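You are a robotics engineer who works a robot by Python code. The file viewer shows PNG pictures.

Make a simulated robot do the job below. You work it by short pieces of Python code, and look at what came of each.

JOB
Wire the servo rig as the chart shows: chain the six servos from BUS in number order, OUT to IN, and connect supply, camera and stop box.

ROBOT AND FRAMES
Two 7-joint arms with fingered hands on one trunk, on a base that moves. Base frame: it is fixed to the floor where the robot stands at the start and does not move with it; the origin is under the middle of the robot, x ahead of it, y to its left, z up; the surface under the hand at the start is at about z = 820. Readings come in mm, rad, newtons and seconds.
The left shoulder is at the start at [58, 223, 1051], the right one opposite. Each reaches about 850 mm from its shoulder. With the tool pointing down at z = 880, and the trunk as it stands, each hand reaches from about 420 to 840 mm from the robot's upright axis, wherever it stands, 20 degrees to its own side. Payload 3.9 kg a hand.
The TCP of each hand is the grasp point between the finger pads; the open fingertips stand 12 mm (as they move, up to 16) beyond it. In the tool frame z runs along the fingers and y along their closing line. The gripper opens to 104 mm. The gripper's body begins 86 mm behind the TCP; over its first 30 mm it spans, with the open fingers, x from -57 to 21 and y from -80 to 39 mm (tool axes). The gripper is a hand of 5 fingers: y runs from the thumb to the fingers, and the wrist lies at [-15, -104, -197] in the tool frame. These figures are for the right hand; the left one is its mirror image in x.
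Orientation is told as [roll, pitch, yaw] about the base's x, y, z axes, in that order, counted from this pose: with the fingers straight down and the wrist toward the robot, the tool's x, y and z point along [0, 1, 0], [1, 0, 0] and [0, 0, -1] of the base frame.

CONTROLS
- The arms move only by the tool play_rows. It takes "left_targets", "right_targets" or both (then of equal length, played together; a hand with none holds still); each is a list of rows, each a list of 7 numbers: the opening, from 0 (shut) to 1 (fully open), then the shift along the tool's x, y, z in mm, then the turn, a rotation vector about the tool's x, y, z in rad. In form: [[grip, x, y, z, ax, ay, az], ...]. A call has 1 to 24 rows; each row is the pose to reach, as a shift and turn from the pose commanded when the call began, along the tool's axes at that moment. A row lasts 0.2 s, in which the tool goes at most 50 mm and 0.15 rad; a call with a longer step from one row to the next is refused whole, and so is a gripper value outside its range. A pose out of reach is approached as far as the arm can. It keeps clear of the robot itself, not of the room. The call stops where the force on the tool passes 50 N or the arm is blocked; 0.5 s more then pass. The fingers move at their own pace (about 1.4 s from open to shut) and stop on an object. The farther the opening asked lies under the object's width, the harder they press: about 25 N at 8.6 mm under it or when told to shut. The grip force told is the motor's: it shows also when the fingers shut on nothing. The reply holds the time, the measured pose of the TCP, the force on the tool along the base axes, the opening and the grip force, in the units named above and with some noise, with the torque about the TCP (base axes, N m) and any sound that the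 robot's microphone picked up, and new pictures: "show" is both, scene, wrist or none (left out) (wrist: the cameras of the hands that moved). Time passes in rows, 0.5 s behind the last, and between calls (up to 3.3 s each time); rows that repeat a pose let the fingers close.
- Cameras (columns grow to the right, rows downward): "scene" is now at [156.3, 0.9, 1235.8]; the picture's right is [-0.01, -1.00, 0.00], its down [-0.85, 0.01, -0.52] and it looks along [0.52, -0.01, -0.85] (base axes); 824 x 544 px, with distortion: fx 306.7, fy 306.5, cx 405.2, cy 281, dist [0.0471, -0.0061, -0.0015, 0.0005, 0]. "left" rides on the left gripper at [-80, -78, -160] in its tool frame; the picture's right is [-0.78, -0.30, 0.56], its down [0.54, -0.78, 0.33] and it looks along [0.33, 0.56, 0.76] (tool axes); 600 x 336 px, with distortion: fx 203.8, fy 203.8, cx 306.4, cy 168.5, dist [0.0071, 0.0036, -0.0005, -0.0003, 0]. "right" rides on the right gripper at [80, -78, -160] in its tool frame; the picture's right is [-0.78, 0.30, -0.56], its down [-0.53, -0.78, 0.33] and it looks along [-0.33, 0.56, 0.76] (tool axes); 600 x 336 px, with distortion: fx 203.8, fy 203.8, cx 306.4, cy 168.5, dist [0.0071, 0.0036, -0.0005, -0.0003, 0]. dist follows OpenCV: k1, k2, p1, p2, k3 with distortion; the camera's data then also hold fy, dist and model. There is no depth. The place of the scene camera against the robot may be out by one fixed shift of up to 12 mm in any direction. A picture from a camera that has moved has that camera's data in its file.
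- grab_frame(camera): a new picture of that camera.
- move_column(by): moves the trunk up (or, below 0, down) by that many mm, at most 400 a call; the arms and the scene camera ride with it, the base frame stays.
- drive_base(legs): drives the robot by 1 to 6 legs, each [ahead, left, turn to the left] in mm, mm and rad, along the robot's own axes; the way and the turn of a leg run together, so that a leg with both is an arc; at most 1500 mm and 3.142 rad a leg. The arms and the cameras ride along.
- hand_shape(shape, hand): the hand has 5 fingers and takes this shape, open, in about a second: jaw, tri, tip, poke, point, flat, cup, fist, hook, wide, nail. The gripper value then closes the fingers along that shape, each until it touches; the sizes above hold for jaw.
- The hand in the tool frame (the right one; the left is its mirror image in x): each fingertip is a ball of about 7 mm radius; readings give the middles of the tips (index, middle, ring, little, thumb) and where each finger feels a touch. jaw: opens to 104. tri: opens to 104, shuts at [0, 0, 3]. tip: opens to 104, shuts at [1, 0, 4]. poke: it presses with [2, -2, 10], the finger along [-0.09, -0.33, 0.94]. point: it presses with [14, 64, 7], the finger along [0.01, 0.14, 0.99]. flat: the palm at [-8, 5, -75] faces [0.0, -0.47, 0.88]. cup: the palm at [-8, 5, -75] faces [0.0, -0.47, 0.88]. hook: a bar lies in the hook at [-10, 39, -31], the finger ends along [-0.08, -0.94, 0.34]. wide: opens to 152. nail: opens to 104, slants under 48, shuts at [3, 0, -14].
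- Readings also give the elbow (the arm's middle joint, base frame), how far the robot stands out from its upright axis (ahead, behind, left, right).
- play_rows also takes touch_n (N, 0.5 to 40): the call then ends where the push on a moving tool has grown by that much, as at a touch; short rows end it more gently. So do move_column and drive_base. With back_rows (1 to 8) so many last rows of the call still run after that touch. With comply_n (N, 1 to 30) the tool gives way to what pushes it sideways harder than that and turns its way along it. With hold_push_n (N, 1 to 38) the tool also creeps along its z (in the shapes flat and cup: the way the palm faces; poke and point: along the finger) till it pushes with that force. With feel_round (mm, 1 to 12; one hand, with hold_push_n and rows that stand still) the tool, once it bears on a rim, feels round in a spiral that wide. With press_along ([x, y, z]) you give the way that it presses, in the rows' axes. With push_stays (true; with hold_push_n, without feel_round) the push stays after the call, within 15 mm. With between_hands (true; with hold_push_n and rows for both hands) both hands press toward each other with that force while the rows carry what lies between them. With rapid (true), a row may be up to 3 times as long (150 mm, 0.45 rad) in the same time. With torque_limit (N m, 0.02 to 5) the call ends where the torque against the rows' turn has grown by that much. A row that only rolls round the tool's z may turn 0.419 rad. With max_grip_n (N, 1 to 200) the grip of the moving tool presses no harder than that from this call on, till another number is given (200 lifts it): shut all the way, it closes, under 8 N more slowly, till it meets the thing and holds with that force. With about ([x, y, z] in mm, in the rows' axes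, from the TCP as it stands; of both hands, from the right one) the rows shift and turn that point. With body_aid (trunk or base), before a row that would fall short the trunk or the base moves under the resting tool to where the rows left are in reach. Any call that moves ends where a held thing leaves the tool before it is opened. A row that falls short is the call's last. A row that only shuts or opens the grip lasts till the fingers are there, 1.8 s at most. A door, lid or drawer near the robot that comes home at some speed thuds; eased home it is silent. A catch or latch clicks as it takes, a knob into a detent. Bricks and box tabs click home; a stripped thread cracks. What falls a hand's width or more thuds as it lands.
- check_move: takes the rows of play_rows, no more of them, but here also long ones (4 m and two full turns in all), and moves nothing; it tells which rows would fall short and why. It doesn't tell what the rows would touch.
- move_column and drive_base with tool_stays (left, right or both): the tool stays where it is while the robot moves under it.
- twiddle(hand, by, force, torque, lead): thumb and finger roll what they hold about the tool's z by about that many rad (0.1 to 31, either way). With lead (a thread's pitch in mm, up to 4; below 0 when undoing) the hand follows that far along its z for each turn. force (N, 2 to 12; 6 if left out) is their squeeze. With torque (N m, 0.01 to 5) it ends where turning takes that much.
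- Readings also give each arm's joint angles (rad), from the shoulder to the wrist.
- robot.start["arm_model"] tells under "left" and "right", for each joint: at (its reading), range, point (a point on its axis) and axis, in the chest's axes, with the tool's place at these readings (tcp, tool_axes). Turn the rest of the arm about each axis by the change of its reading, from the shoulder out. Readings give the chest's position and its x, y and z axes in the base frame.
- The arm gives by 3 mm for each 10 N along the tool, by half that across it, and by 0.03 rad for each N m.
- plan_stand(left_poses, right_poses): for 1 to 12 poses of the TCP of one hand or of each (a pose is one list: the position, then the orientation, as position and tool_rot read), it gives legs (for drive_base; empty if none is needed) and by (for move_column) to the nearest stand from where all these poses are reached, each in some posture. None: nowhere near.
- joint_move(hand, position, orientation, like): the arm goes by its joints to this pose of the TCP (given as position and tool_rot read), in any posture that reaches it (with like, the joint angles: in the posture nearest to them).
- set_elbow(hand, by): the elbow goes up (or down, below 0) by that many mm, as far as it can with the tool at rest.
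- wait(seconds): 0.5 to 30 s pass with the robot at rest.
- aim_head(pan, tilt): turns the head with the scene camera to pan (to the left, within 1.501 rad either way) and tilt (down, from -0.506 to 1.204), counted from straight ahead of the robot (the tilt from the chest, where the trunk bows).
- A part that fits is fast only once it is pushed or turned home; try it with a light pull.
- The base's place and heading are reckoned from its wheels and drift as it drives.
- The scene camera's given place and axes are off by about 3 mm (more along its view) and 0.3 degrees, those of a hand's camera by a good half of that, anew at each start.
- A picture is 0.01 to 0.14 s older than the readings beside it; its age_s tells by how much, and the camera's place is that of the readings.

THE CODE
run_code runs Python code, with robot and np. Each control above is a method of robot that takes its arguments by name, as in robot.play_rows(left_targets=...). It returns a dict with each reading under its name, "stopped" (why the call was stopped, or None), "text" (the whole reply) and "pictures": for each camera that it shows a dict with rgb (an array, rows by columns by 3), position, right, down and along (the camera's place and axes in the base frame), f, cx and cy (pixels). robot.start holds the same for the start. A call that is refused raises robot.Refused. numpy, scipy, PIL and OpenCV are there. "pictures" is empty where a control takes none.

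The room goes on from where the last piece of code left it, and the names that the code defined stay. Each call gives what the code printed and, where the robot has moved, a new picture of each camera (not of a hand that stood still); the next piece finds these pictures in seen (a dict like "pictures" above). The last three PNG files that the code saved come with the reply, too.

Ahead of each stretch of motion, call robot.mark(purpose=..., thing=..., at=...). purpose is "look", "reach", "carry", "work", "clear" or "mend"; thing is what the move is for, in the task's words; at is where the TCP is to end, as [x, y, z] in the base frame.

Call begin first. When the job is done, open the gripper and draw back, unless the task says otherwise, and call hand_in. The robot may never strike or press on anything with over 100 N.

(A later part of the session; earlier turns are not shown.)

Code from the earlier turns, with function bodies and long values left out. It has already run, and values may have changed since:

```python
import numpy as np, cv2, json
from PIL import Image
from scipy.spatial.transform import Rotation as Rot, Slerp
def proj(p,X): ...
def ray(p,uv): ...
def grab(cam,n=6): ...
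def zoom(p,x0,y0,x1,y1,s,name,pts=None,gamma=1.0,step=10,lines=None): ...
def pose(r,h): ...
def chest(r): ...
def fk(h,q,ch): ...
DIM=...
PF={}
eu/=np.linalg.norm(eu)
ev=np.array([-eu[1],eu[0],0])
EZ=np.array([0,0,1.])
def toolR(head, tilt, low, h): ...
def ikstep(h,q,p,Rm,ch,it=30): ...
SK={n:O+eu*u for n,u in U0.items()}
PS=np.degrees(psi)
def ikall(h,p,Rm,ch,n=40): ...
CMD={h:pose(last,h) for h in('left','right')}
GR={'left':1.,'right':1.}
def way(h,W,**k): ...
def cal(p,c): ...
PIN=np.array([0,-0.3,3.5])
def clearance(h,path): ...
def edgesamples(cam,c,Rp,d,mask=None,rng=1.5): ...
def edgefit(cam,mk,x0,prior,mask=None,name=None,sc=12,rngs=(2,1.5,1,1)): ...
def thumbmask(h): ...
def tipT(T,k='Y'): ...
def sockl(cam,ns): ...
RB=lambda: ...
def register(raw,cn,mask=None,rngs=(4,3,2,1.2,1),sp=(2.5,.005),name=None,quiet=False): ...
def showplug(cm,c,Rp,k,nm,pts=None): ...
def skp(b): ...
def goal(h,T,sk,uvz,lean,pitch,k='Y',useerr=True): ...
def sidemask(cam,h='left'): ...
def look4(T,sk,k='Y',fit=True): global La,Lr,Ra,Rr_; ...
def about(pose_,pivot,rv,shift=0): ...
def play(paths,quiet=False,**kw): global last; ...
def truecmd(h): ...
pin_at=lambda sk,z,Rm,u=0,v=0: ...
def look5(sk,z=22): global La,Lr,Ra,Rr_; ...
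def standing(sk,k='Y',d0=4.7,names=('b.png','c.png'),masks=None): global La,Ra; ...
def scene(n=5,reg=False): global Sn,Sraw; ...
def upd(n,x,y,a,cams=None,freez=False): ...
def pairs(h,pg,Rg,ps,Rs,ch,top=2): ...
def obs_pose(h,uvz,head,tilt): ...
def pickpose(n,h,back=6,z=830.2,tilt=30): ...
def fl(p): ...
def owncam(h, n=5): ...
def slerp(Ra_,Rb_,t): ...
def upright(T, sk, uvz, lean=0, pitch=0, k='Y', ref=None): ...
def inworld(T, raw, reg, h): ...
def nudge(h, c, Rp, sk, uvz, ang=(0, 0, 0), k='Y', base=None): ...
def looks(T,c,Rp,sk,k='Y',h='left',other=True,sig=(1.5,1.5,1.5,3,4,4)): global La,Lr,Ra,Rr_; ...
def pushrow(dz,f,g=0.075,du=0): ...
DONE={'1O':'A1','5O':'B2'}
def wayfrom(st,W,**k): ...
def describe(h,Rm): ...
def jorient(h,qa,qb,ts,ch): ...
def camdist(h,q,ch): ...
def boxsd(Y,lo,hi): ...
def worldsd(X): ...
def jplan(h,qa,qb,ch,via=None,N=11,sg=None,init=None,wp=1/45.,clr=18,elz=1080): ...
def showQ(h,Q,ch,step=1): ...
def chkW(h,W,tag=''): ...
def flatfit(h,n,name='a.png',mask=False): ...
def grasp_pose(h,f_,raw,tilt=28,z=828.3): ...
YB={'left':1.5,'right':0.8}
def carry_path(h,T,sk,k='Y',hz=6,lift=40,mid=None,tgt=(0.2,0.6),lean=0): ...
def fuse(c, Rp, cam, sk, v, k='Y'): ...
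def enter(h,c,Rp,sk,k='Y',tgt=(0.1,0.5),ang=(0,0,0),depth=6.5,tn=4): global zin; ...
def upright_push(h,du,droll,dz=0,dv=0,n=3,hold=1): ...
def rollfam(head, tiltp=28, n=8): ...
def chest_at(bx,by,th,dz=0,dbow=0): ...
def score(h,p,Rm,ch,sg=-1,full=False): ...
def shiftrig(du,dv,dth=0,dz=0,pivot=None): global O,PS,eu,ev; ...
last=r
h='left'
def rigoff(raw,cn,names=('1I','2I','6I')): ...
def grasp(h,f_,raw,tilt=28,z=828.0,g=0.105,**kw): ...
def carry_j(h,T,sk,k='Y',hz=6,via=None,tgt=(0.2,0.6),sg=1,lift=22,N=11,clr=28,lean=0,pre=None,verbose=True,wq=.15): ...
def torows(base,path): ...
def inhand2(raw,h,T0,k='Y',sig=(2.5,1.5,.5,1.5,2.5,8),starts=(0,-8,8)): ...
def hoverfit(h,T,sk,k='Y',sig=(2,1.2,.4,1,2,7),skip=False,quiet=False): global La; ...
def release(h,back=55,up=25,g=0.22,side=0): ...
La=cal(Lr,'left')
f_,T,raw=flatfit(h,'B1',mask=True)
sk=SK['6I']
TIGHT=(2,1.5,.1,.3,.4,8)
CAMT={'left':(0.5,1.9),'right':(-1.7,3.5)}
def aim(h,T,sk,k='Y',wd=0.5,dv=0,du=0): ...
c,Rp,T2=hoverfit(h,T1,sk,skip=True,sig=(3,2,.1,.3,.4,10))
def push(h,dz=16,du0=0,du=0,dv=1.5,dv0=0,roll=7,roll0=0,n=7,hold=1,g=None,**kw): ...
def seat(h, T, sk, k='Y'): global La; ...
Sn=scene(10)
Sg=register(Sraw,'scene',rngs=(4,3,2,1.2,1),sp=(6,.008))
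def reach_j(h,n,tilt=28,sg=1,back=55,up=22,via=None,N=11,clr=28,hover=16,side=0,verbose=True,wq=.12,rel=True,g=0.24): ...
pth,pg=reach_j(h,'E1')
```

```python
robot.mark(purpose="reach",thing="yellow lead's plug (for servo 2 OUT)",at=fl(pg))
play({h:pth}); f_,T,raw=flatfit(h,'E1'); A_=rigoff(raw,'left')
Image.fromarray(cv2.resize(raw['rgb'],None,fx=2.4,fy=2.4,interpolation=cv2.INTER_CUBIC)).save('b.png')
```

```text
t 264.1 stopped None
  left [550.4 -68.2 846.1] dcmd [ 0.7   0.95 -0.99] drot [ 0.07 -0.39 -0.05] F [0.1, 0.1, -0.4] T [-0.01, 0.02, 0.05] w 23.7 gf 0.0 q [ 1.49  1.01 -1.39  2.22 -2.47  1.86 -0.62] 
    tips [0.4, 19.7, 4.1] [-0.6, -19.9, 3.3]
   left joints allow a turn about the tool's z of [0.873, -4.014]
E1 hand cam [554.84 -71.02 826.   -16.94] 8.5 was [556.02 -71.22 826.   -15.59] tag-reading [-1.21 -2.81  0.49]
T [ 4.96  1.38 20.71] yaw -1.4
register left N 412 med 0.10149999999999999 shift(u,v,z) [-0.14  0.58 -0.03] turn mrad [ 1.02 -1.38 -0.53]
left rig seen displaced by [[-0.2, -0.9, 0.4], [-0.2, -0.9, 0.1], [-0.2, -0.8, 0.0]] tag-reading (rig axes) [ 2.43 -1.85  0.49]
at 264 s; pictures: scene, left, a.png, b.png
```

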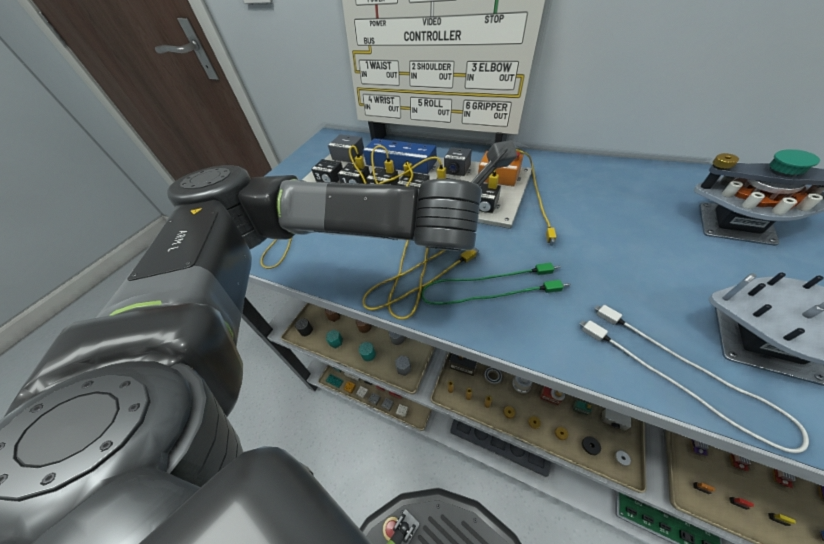

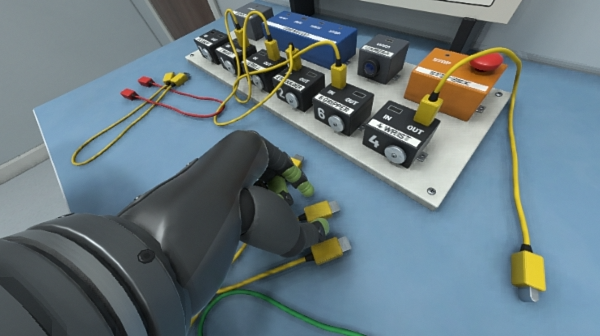

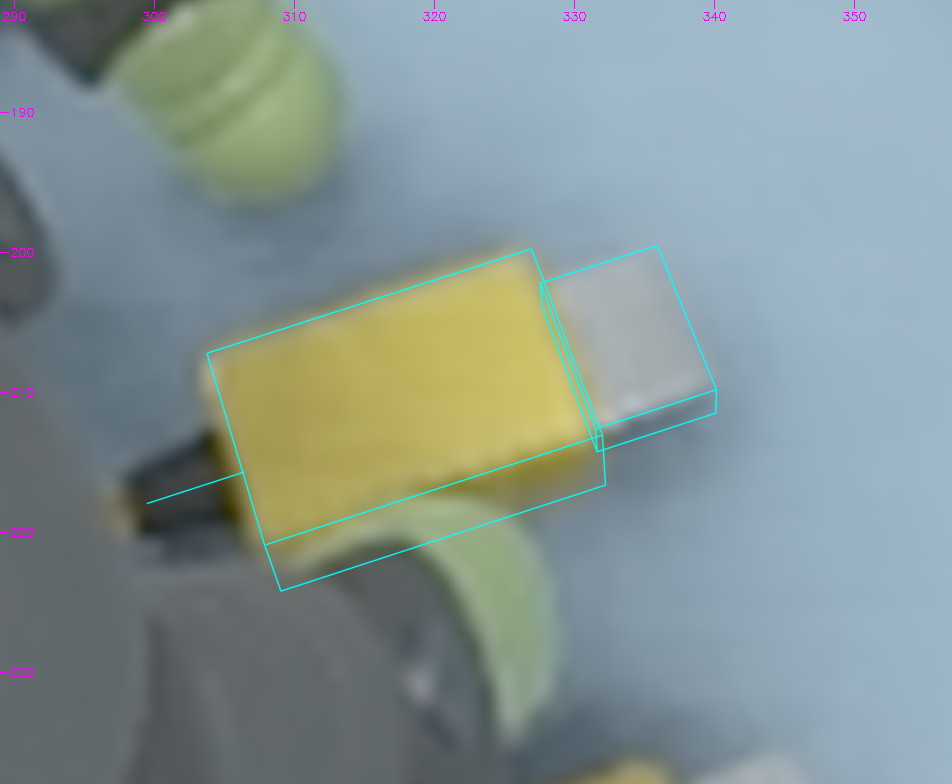

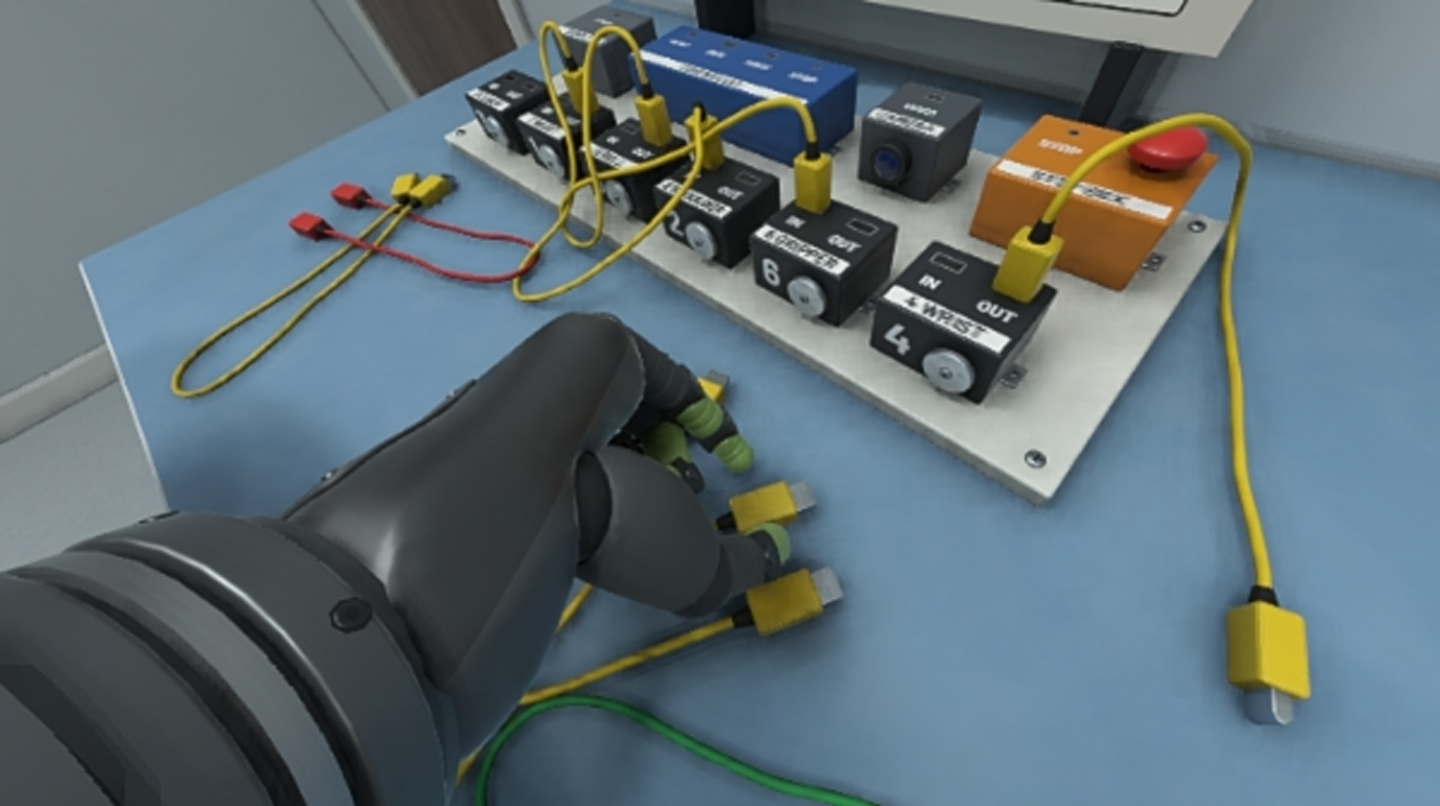

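```python
PF['E1']=f_
grasp(h,f_,raw,tilt=28,g=0.092,max_grip_n=14)
f_,T,raw=flatfit(h,'E1',mask=True,name=None); A_=rigoff(raw,'left')
Sn=scene(10); Sg=register(Sraw,'scene',rngs=(4,3,2,1.2,1),sp=(6,.008))
zoom(A_,215,10,365,120,9,'a.png',gamma=.7,lines=sockl(A_,['2O'])); zoom(Sg,345,135,465,200,11,'b.png',gamma=.7,lines=sockl(Sg,['2O']));
```

```text
t 266.6 stopped None
  left [549.5 -68.8 831.9] dcmd [ 0.27 -0.14  0.12] drot [ 0.12 -0.16 -0.06] F [-0.5, -0.2, 0.7] T [0.0, 0.04, 0.02] w 15.2 gf 6.2 q [ 1.47  1.02 -1.41  2.21 -2.49  1.82 -0.63] 
    tips [-1.4, 13.7, 3.7] [-1.2, -13.4, 2.7]
   left_mean force [0.12, -0.09, 0.75]
   left_touch [[-0.5, 8.0, 3.1], None, None, None, [0.6, -9.0, 3.9]]
   right_mean force [-0.01, 0.1, -0.13]
   left joints allow a turn about the tool's z of [0.698, -4.189]
E1 hand cam [554.94 -71.8  826.   -19.11] 9.5 was [554.84 -71.02 826.   -16.94] tag-reading [-0.31 -2.67 -0.12]
T [-2.26  1.38  7.72] yaw -2.1
register left N 418 med 0.10149999999999999 shift(u,v,z) [-0.53  0.14  0.4 ] turn mrad [ 1.38 -0.91  0.09]
left rig seen displaced by [[0.4, -0.3, -0.3], [0.4, -0.3, -0.5], [0.4, -0.3, -0.5]] tag-reading (rig axes) [ 2.52 -0.94 -0.12]
register scene N 230 med 0.16449999999999998 shift(u,v,z) [-1.71  0.19  1.55] turn mrad [-0.36 -0.45  1.12]
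at 267 s; pictures: scene, left, a.png, b.png
```

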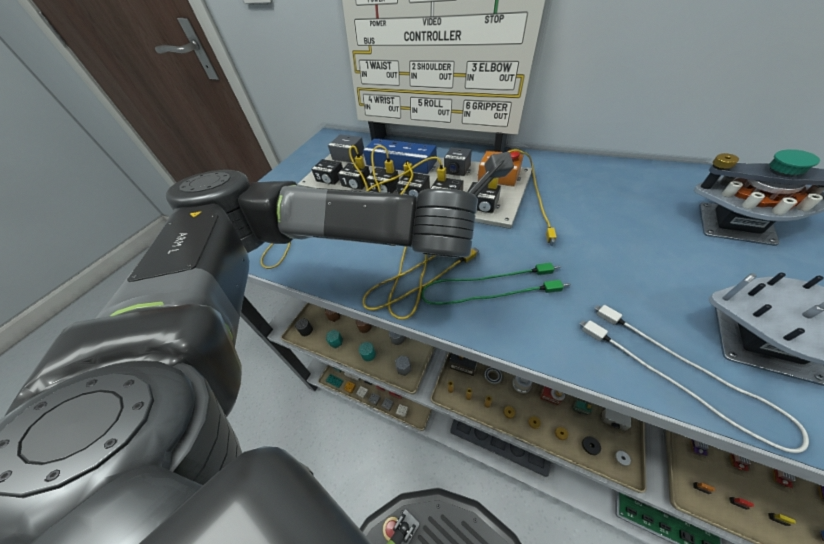

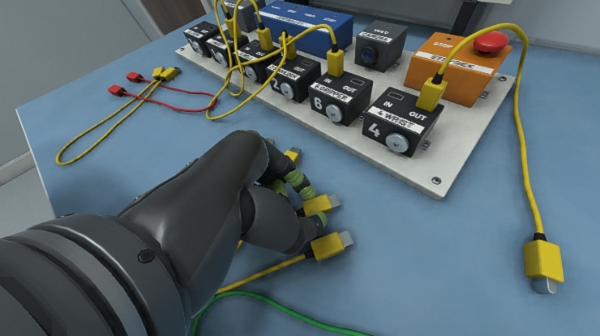

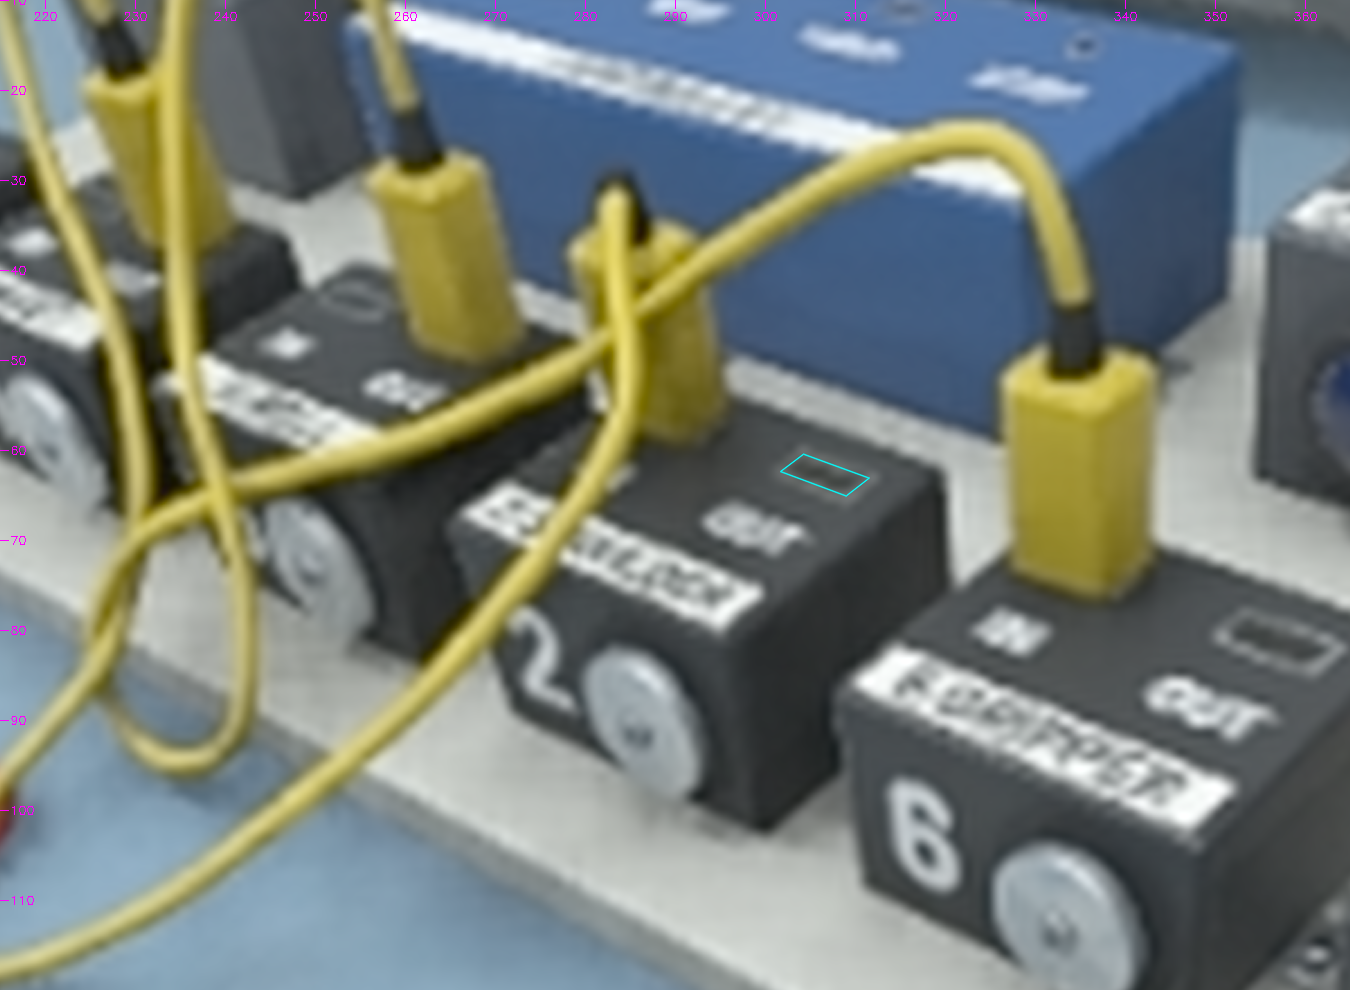

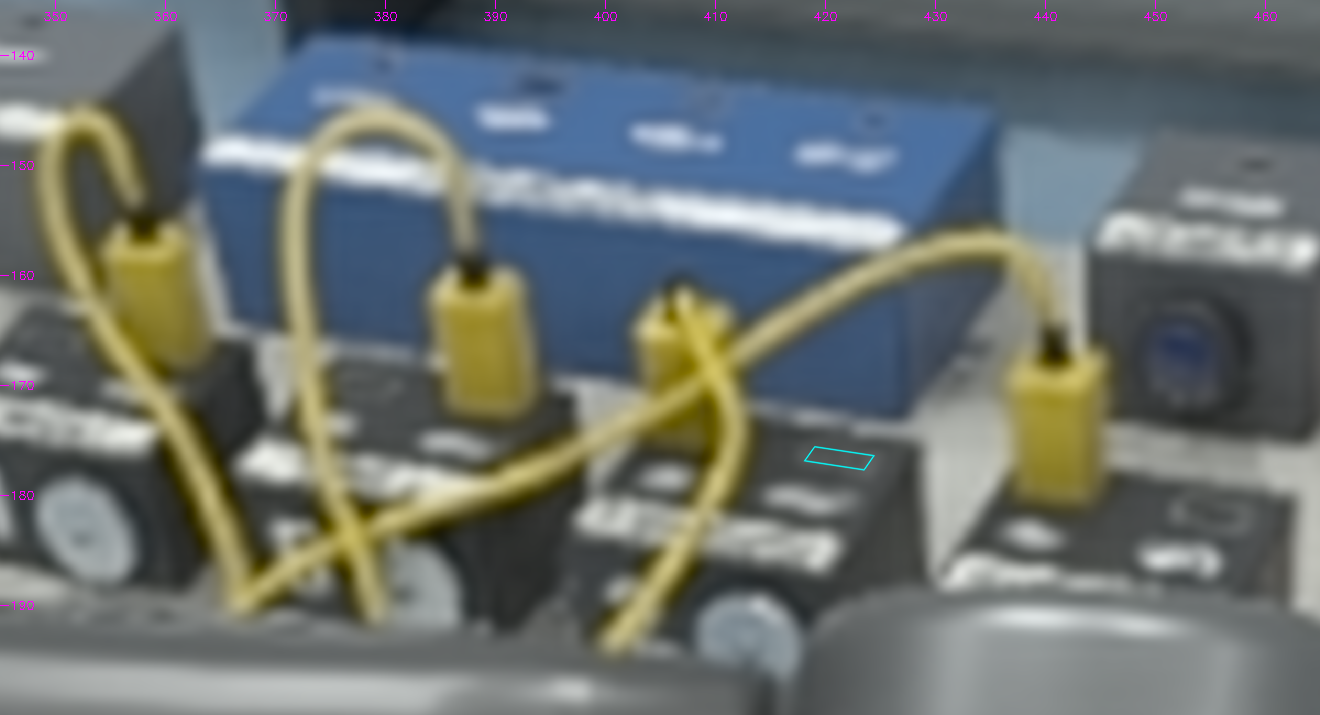

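```python
def carry_j(h,T,sk,k='Y',hz=6,via=None,tgt=(-1.2,-0.3),sg=1,lift=22,N=11,clr=28,lean=0,pre=((0,-14,18),(0,0,7)),verbose=True,wq=.15,dv=0):
    ch=chest(last); q0=np.array(last[h+'_joint angles']); CMD[h]=(truecmd(h),CMD[h][1]); pc,Rc_=CMD[h]
    Tt=(T[0]-[0,YB[h],0],T[1]); ph,Rh=upright(Tt,sk,(tgt[0],tgt[1],hz),lean=lean,ref=toolR(PS,60,'index',h),k=k)
    qa,_=ikstep(h,q0,pc+EZ*lift,Rc_,ch); PRE=[ph+np.array(x)@RB() for x in pre]; pb=PRE[0]
    S_=[s for s in ikall(h,pb,Rh,ch,80) if s[0][5]*sg>0 and s[2][2]>960 and s[0][1]<2.1]
    qb=max(S_,key=lambda s:min(s[1],.5)-wq*np.linalg.norm((s[0]-qa)*[1,1,1,1,.5,.5,.5]))[0]
    via=via if via is not None else [pc*.8+ph*.2+EZ*60,pb-ev*55+EZ*12]
    Q,cost=jplan(h,qa,qb,ch,via=via,N=N,clr=clr,sg=sg if min(abs(qb[5]),abs(qa[5]))>.45 else None,elz=1060)
    if verbose: print('cost',round(cost,1)); showQ(h,Q,ch,3)
    W=[(pc+EZ*lift,Rc_)]+[fk(h,q,ch)[:2] for q in Q[1:-1]]+[(p,Rh) for p in PRE]+[(ph,Rh)]
    pth=way(h,W,v=28,w=0.14,rnd=14); clearance(h,pth)
    print('tip',np.array([RB()@(p+Rm@tipT(T,k)-sk) for p,Rm,g in pth]).round()[len(pth)%2::2].tolist())
    s_=1 if h=='right' else -1; pe=about((ph,Rh),ph,ev*s_*np.radians(6),-EZ*22)
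    r_=robot.check_move(**{h+'_targets':torows(CMD[h],[pth[i] for i in np.unique(np.linspace(0,len(pth)-1,23).round().astype(int))]+[(pe[0],pe[1],GR[h])])}); print(len(pth),'rows:',r_['text'].split('\n')[0])
    return pth
sk=SK['2O']; pth=carry_j(h,T,sk,hz=8,pre=((4,-12,60),(3,7,50),(2,7,28),(2,6,12)),tgt=(-0.5,-0.3))
```

```text
cost 2.3
[ 1.51  1.02 -1.39  2.22 -2.44  1.84 -0.65] [549. -69. 853.] 106 1007 nose head  -16 elev    0 | z head  -17 tilt   27 | y head   73 elev   0
[ 1.61  1.21 -1.32  2.14 -2.04  1.53 -0.14] [564. -46. 893.] 106 1034 nose head   13 elev    7 | z head  -30 tilt   50 | y head   97 elev -36
[ 1.66  1.4  -1.28  2.01 -1.7   1.23  0.38] [578.   9. 940.] 106 1046 nose head   49 elev   -8 | z head  -14 tilt   69 | y head  164 elev -69
[ 1.65  1.5  -1.28  1.86 -1.41  0.89  0.89] [600.  61. 970.] 103 1049 nose head   71 elev  -45 | z head    5 tilt   74 | y head -100 elev -44
[ 1.57  1.48 -1.33  1.73 -1.1   0.48  1.4 ] [636.  72. 962.] 106 1043 nose head  -65 elev  -87 | z head   12 tilt   62 | y head  -75 elev   2
min clearance [ 55. 128.  97.  23.  21.  29.  58.  49.  94.  57.  88. 104.]
tip [[130.0, -110.0, -14.0], [121.0, -100.0, 3.0], [111.0, -93.0, 17.0], [98.0, -87.0, 30.0], [81.0, -80.0, 43.0], [60.0, -72.0, 56.0], [38.0, -64.0, 67.0], [17.0, -57.0, 77.0], [2.0, -50.0, 83.0], [-6.0, -44.0, 84.0], [-7.0, -37.0, 80.0], [-4.0, -29.0, 76.0], [1.0, -20.0, 71.0], [4.0, -1.0, 62.0], [2.0, 4.0, 18.0]]
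31 rows: every row is in reach
at 267 s; pictures: scene
```

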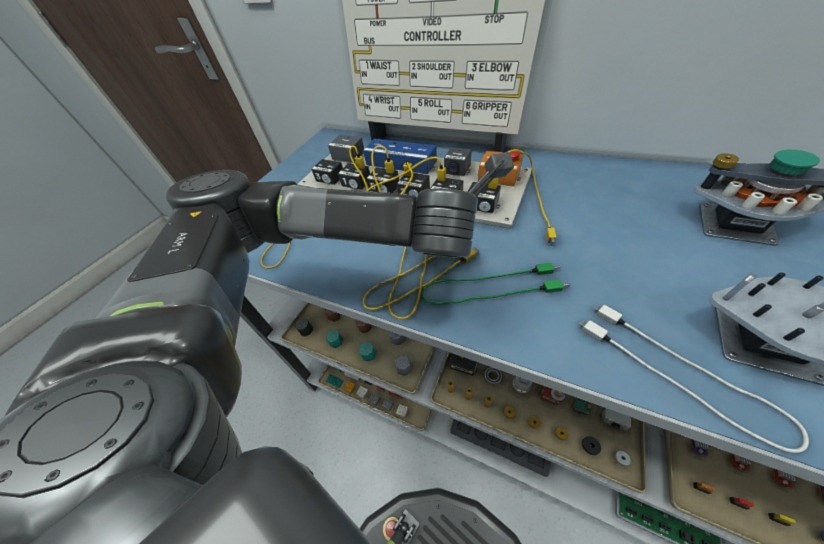

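```python
ph,Rh=pth[-1][:2]
robot.mark(purpose="carry",thing="yellow lead's plug to servo 2 OUT",at=fl(ph-EZ*17))
play({h:pth[:-4]+[(ph+np.array([3,5,46])@RB(),Rh,GR[h])]})
c,Rp,T1=hoverfit(h,T,sk,sig=TIGHT); zoom(La,270,130,440,310,6,'b.png',gamma=.65,lines=sockl(La,['2O']));
```

```text
t 273.3 stopped None
  left [653.3  77.  948.4] dcmd [ 0.57  0.11 -0.07] drot [ 0.29 -0.48  0.06] F [-0.4, 0.6, -0.1] T [0.02, -0.01, -0.02] w 14.9 gf 6.0 q [ 1.18  1.41 -0.91  1.66 -1.17  0.52  1.39] 
    tips [-1.4, 13.7, 3.7] [-0.7, -13.0, 1.9]
   left_touch [[-1.0, 7.8, 2.5], None, None, None, [-1.3, -7.5, 2.7]]
   left joints allow a turn about the tool's z of [3.491, -6.283]
dead reckoning tip [ 2.44  5.54 53.99]
prior: tip [ 3.67  6.72 55.07] [-0.01  0.56 -0.15]
in hand: shift [-0.77 -0.08  0.01] turn(roll,pitch,yaw) [ 0.03  0.04 -1.56] score 39.6 45
refit: tip [ 2.86  6.72 55.84] lean,pitch,roll [ 1.55  0.6  -0.17]
at 274 s; pictures: scene, left, a.png, b.png
```

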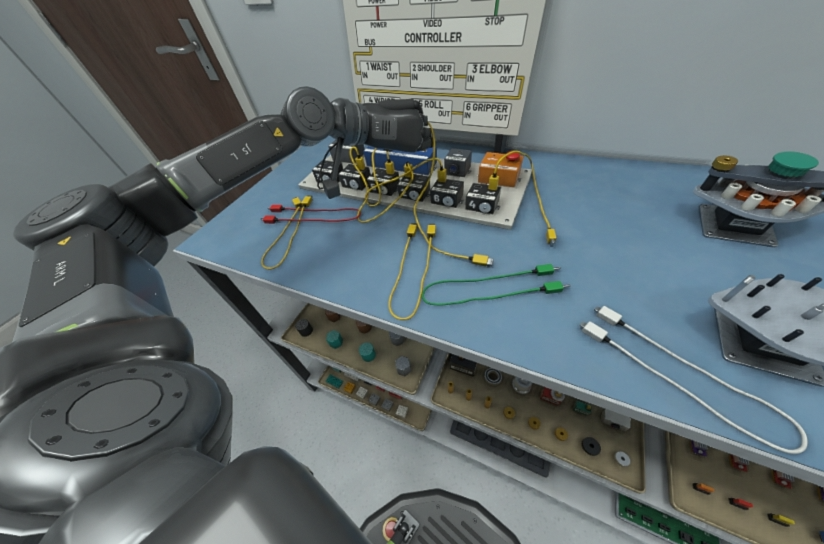

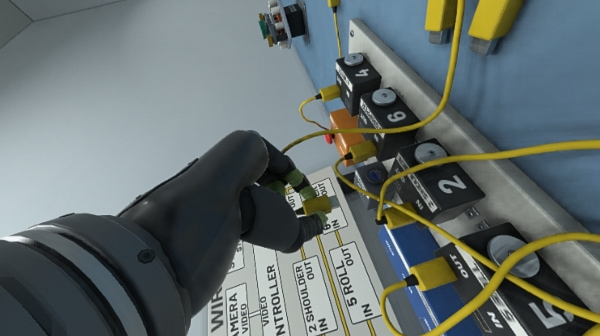

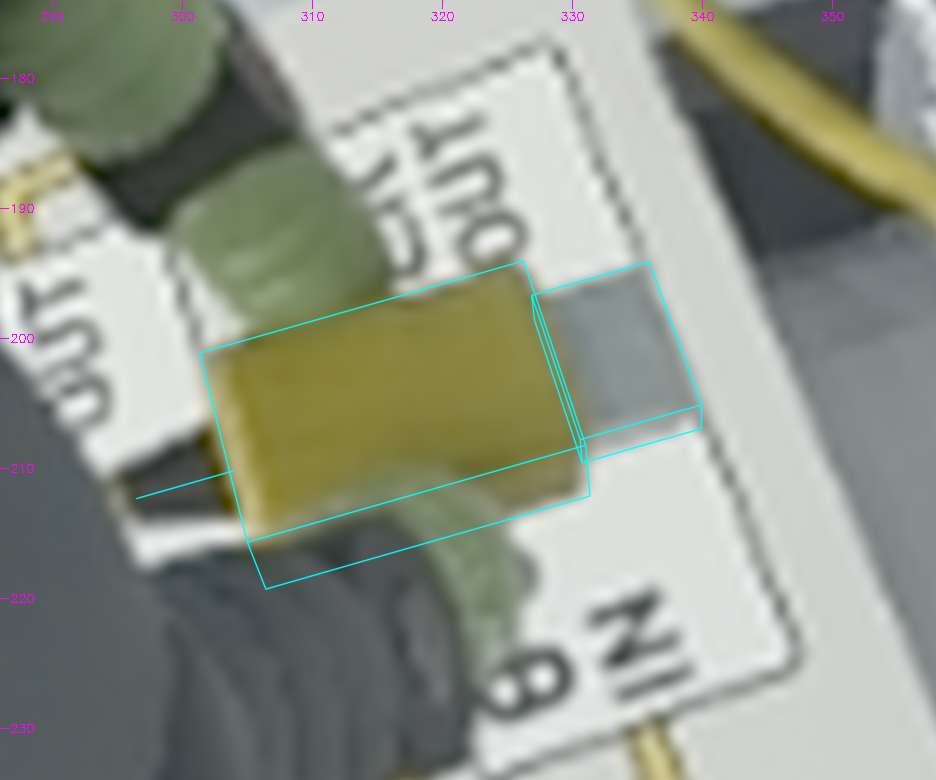

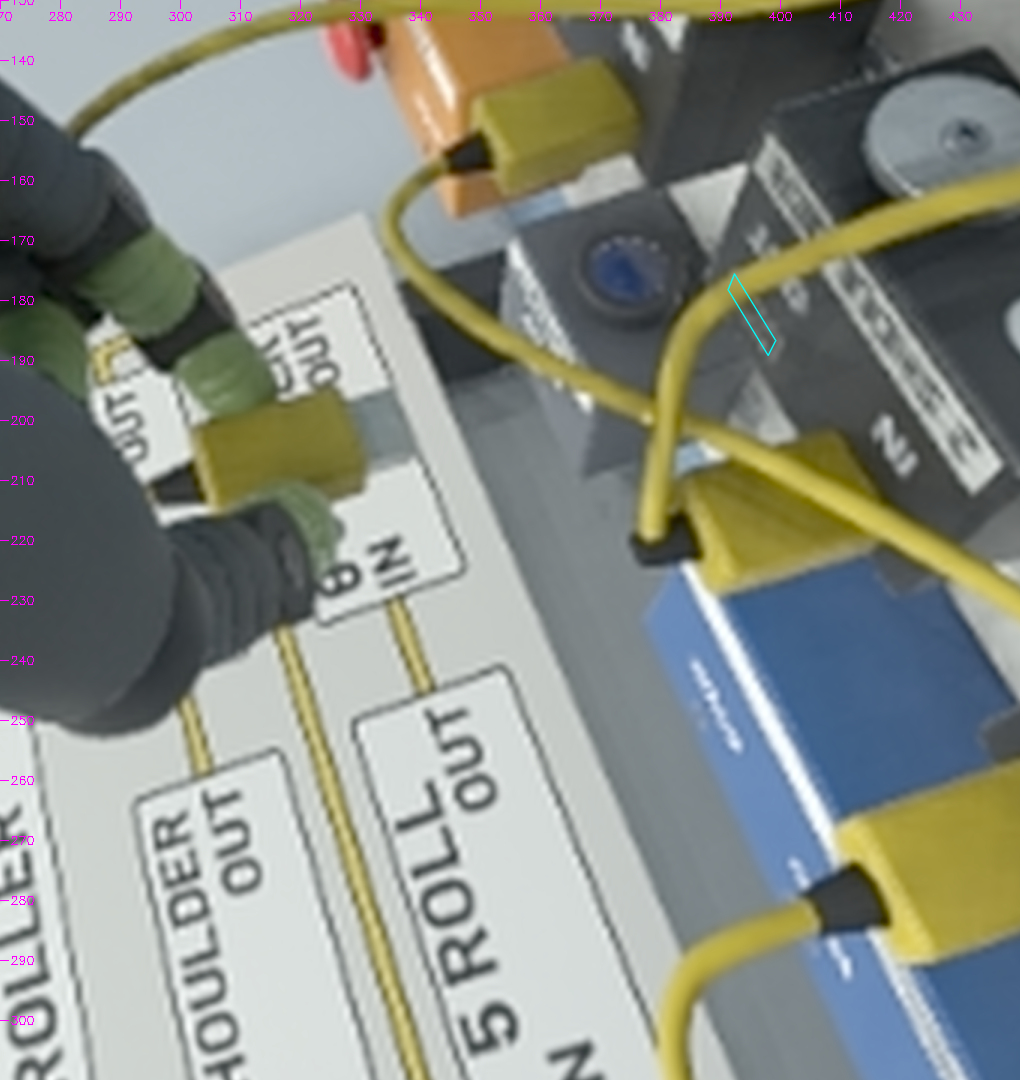

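```python
def tricurve(camA,ptsA,camB,ptsB,sk):
    B=np.array(ptsB,float); t=np.linspace(0,len(B)-1,200); Bd=np.c_[np.interp(t,range(len(B)),B[:,0]),np.interp(t,range(len(B)),B[:,1])]
    out=[]
    for a in ptsA:
        d=np.ravel(ray(camA,a)); d=d/np.linalg.norm(d); s_=np.arange(80,500,.5); X=camA['position']+s_[:,None]*d; uv=proj(camB,X)
        D=np.linalg.norm(uv[:,None]-Bd[None],axis=2).min(1); i=D.argmin(); out.append((RB()@(X[i]-sk)).round().tolist()+[round(D[i],1)])
    return out
print(tricurve(La,[(336,163),(336,172),(345,181),(360,191),(378,199),(400,209),(420,221),(440,233)],A_,[(334,43),(331,31),(322,25),(310,29),(298,36),(287,44),(270,54),(250,61),(232,66)],sk))
print(tricurve(La,[(379,215),(381,198),(386,184),(397,175),(415,168),(438,161)],A_,[(283.5,31),(284.5,45),(284,56),(278,68),(268,81),(255,94),(240,105)],sk))
```

```text
[[25.0, -24.0, 49.0, np.float64(0.1)], [30.0, -0.0, 48.0, np.float64(0.1)], [18.0, 1.0, 43.0, np.float64(0.1)], [1.0, -4.0, 35.0, np.float64(0.1)], [-14.0, -11.0, 26.0, np.float64(0.1)], [-31.0, -20.0, 17.0, np.float64(0.1)], [-44.0, -24.0, 11.0, np.float64(0.1)], [-57.0, -32.0, 7.0, np.float64(0.1)]]
[[-26.0, -6.0, 30.0, np.float64(0.2)], [-16.0, -16.0, 25.0, np.float64(0.1)], [-10.0, -26.0, 19.0, np.float64(0.1)], [-10.0, -36.0, 12.0, np.float64(0.2)], [-14.0, -48.0, 4.0, np.float64(0.1)], [-20.0, -60.0, -4.0, np.float64(0.1)]]
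at 274 s; pictures: none, as the robot has not moved
```

```python
P=[nudge(h,c,Rp,sk,x,(-1.2,0,0)) for x in((2,12,46),(2,12,16),(1.2,4,8),(1.0,1.9,6.5))]
pth=way(h,P,v=11,rnd=6); print(len(pth))
play({h:pth})
cf,Rp,T1,a=aim(h,T1,sk); zoom(La,270,150,400,280,8,'b.png',gamma=.65,lines=sockl(La,['2O']));
```

```text
7
t 276.4 stopped None
  left [647.1  79.4 900. ] dcmd [-0.37  1.35  0.89] drot [ 0.24 -0.08  0.16] F [0.7, 1.0, 1.1] T [-0.03, 0.0, -0.05] w 14.9 gf 6.4 q [ 1.02  1.42 -0.9   1.67 -1.    0.4   1.2 ] 
    tips [-1.4, 13.7, 3.7] [-0.3, -12.2, 2.7]
   left_touch [[-0.9, 8.2, 2.4], None, None, None, [-0.8, -8.0, 3.3]]
   left joints allow a turn about the tool's z of [3.316, -2.793]
dead reckoning tip [-1.67 -0.09  6.31]
prior: tip [1.68 1.89 6.33] [ 0.36  0.47 -0.47]
in hand: shift [0.11 0.77 0.01] turn(roll,pitch,yaw) [-0.05 -0.02  0.08] score 30.5 40
refit: tip [2.49 1.86 6.21] lean,pitch,roll [ 0.27  0.45 -0.42]
tip rel socket (u,v,z) [2.37 1.59 6.25] axis [-0.01  0.01 -1.  ] width dir [ 1.   -0.01 -0.01]
error u,v 1.9 -0.3
at 276 s; pictures: scene, left, a.png, b.png
```

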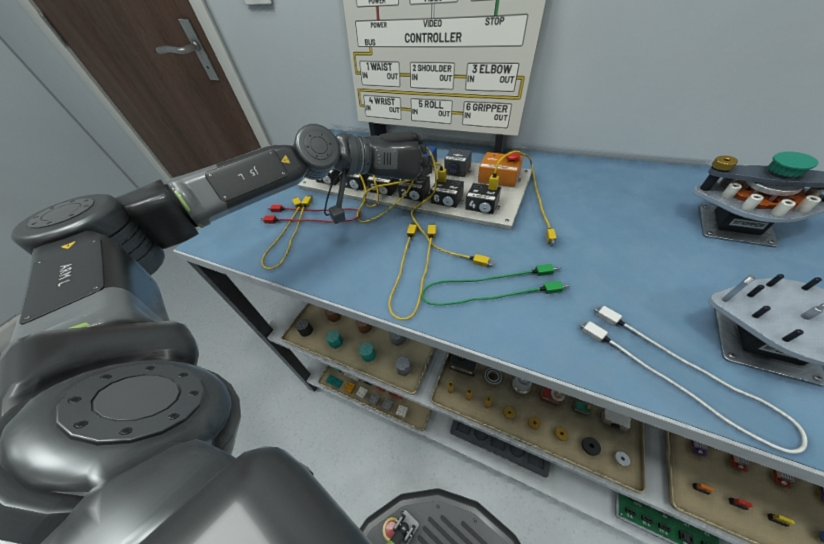

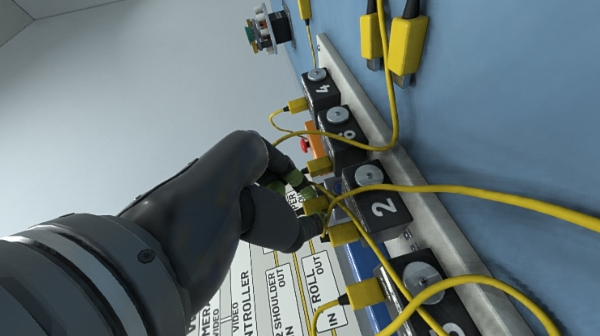

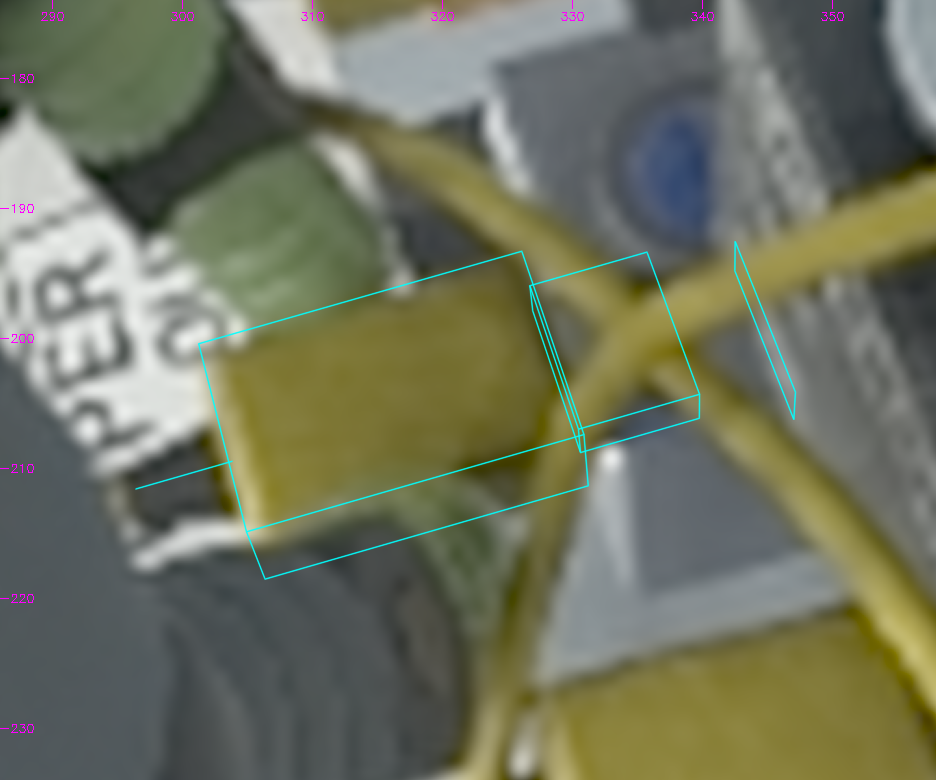

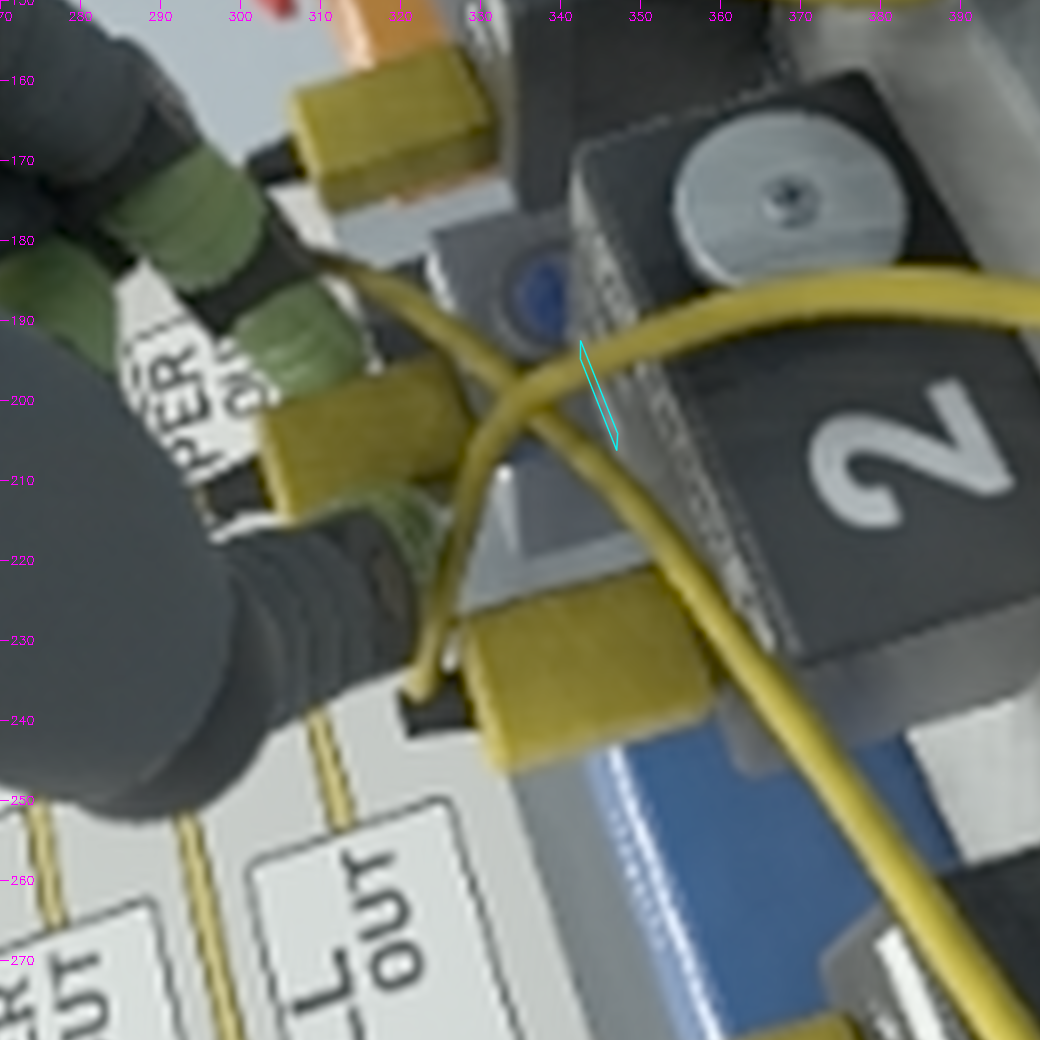

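```python
robot.mark(purpose="work",thing="yellow lead's plug into servo 2 OUT",at=fl(pose(last,h)[0]-EZ*15))
enter(h,cf,Rp,sk,tgt=(0.7,1.9),ang=(0,0,0),depth=7,tn=4.5)
x_=seat(h,T1,sk); zoom(La,270,150,400,280,8,'b.png',gamma=.65,lines=sockl(La,['2O']));
```

```text
t 278.5 stopped stopped in row 7 (left hand): the force on the tool changed by as much as was asked; the commanded pose now lies on the row's line, as far along as the tool got
  left [647.3  80.4 891.9] dcmd [0. 0. 0.] drot [0. 0. 0.] F [-0.1, -0.1, 3.1] T [-0.02, 0.0, 0.02] w 11.8 gf 9.5 q [ 1.    1.42 -0.9   1.66 -0.96  0.39  1.15] 
    tips [-1.4, 13.7, 3.7] [1.0, -12.1, 2.8]
   left_touch [[-1.0, 9.1, 4.2], None, None, None, [0.2, -8.2, 2.9]]
   left joints allow a turn about the tool's z of [3.316, -2.618]
   stopped in row 7 (left hand) the force on the tool changed by as much as was asked; the commanded pose now lies on the row's line, as far along as the tool got
moved [-0.92  0.44 -8.1 ] -> tip z about -1.9
depth 8.4 of 9.2 lean -3.1 du 0.1 score 21
at 278 s; pictures: scene, left, a.png, b.png
```

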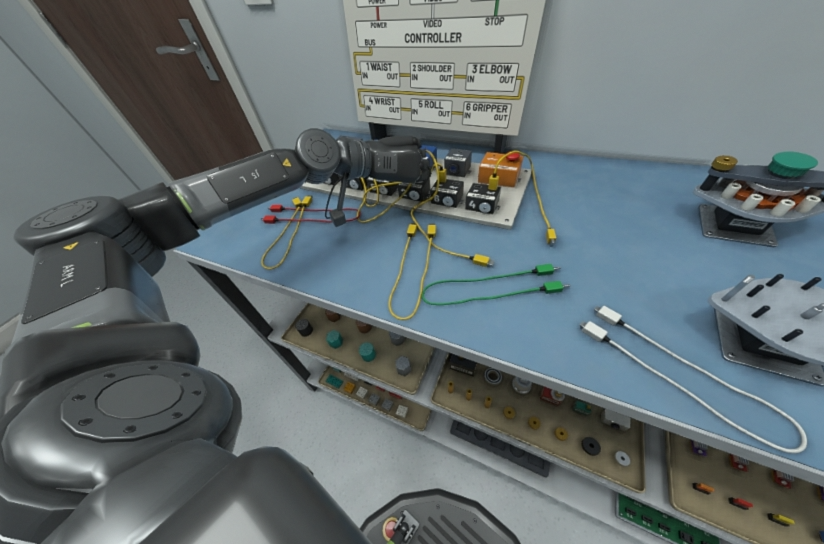

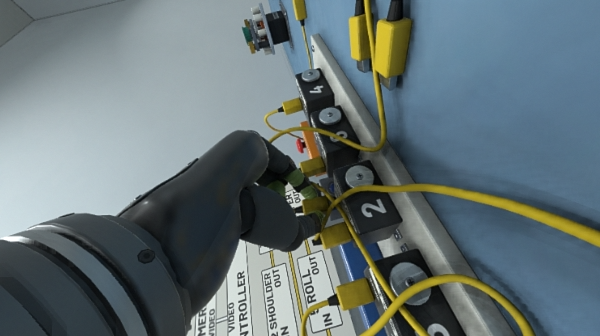

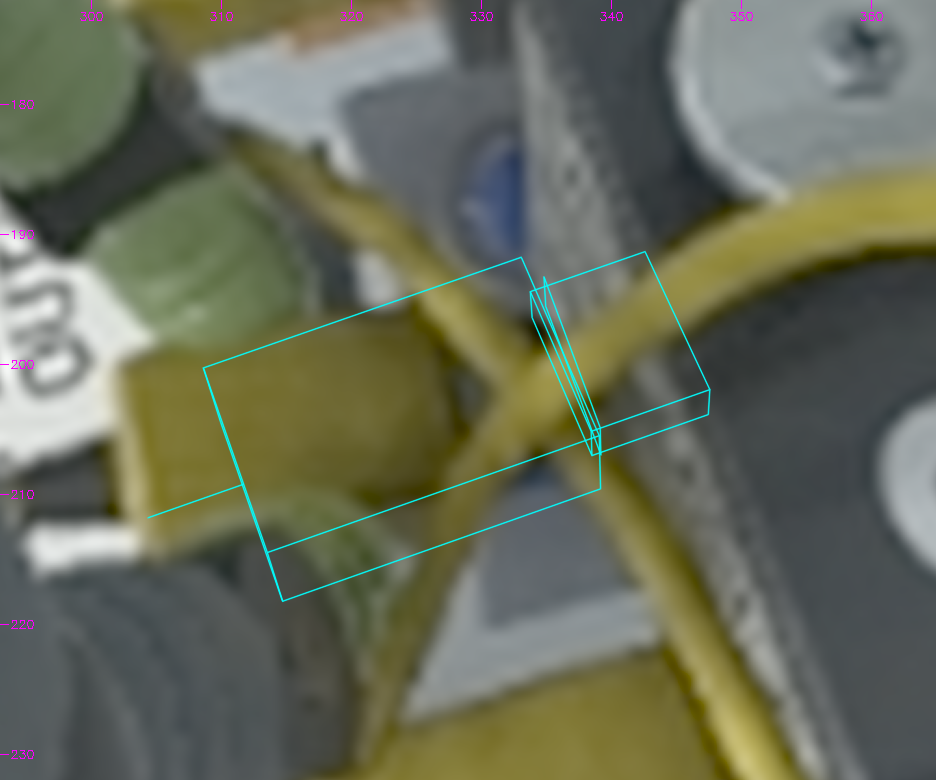

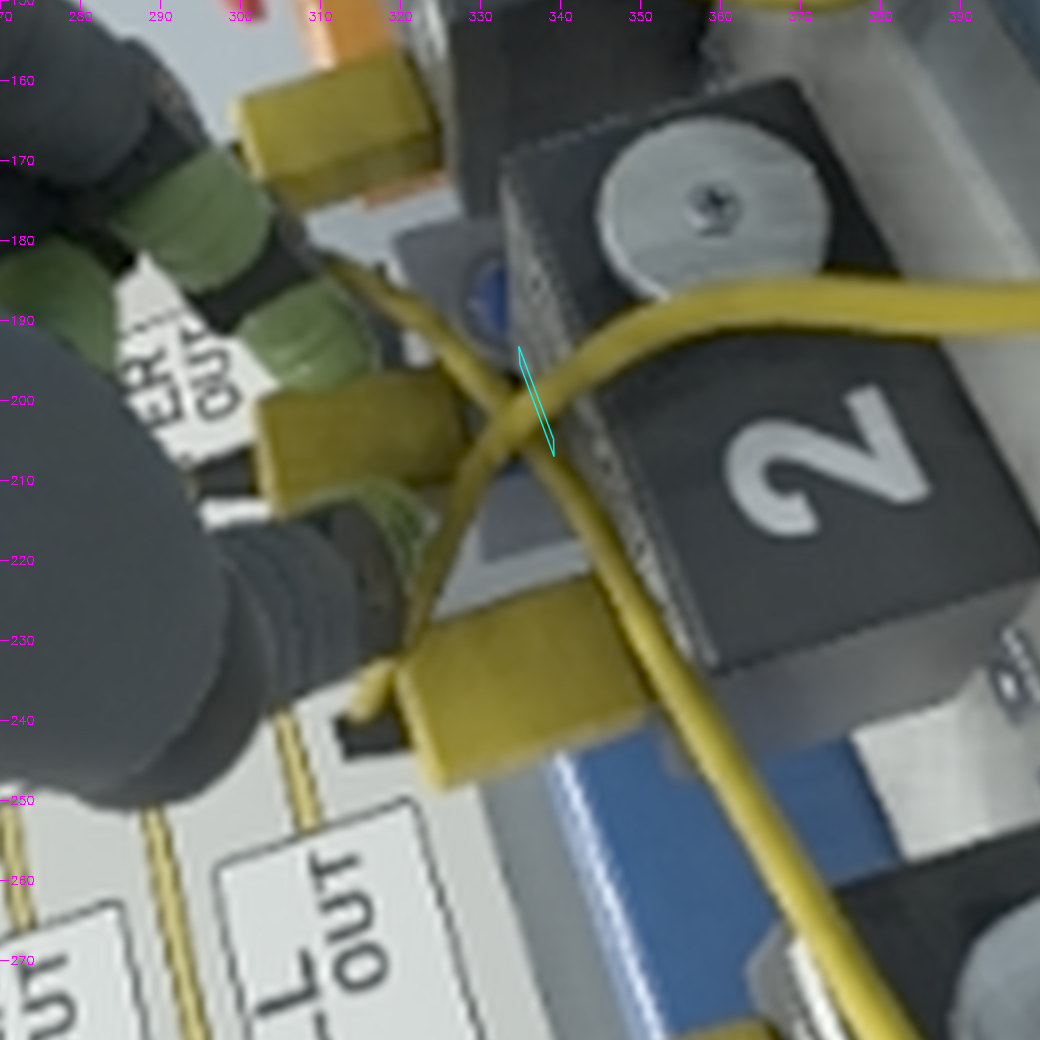

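```python
_tm=thumbmask
XM=[None]
def thumbmask(h):
    M=_tm(h)
    if XM[0] is not None:
        M=M.astype(np.uint8)
        for q in XM[0]: cv2.fillPoly(M,[np.array(q,np.int32)],0)
        M=M>0
    return M
XM[0]=[[(323,180),(360,180),(360,240),(322,240),(325,205)]]
c,Rp,T2=hoverfit(h,T1,sk,skip=True,sig=(2,2,.1,.3,.4,10))
CMD[h]=(truecmd(h),CMD[h][1]); base=(CMD[h][0].copy(),CMD[h][1].copy()); pv=base[0]+base[1]@PIN
robot.mark(purpose="mend",thing="yellow lead's plug into servo 2 OUT",at=fl(base[0]+EZ*3))
rows=[about(base,pv,ev*np.radians(-3*t),EZ*z_+eu*0.8*t)+(GR[h],) for t,z_ in((.2,2.5),(.6,4),(1,4),(1,4))]
play({h:rows})
c,Rp,T2=hoverfit(h,T1,sk,skip=True,sig=(2,2,.1,.3,.4,10))
```

```text
dead reckoning tip [-1.78  0.39 -1.89]
prior: tip [ 1.14  2.31 -1.11] [ 0.23  0.46 -0.51]
in hand: shift [-0.81 -1.15 -0.  ] turn(roll,pitch,yaw) [ 0.01 -0.02 -4.23] score 16.1 17
refit: tip [-1.03  2.32 -0.25] lean,pitch,roll [ 4.46  0.48 -0.48]
t 279.7 stopped None
  left [649.   79.4 895.3] dcmd [ 1.15 -0.19  0.2 ] drot [-0.05 -0.2  -0.04] F [-0.4, 0.3, 0.8] T [0.0, -0.01, 0.03] w 10.8 gf 2.9 q [ 0.95  1.42 -0.85  1.65 -0.85  0.38  1.07] 
    tips [-1.2, 14.3, 4.7] [-0.3, -13.5, 3.8]
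   left_touch [[1.1, 9.8, 3.6], None, None, None, [-0.3, -7.3, 2.8]]
   left joints allow a turn about the tool's z of [3.316, -2.618]
dead reckoning tip [1.04 1.88 1.59]
prior: tip [3.12 2.83 2.25] [-2.79  0.64 -0.5 ]
in hand: shift [-0.32 -1.17 -0.  ] turn(roll,pitch,yaw) [-0.   -0.01 -3.06] score 15.2 16
refit: tip [1.2  2.84 2.5 ] lean,pitch,roll [ 0.27  0.65 -0.47]
at 280 s; pictures: scene, left, a.png
```

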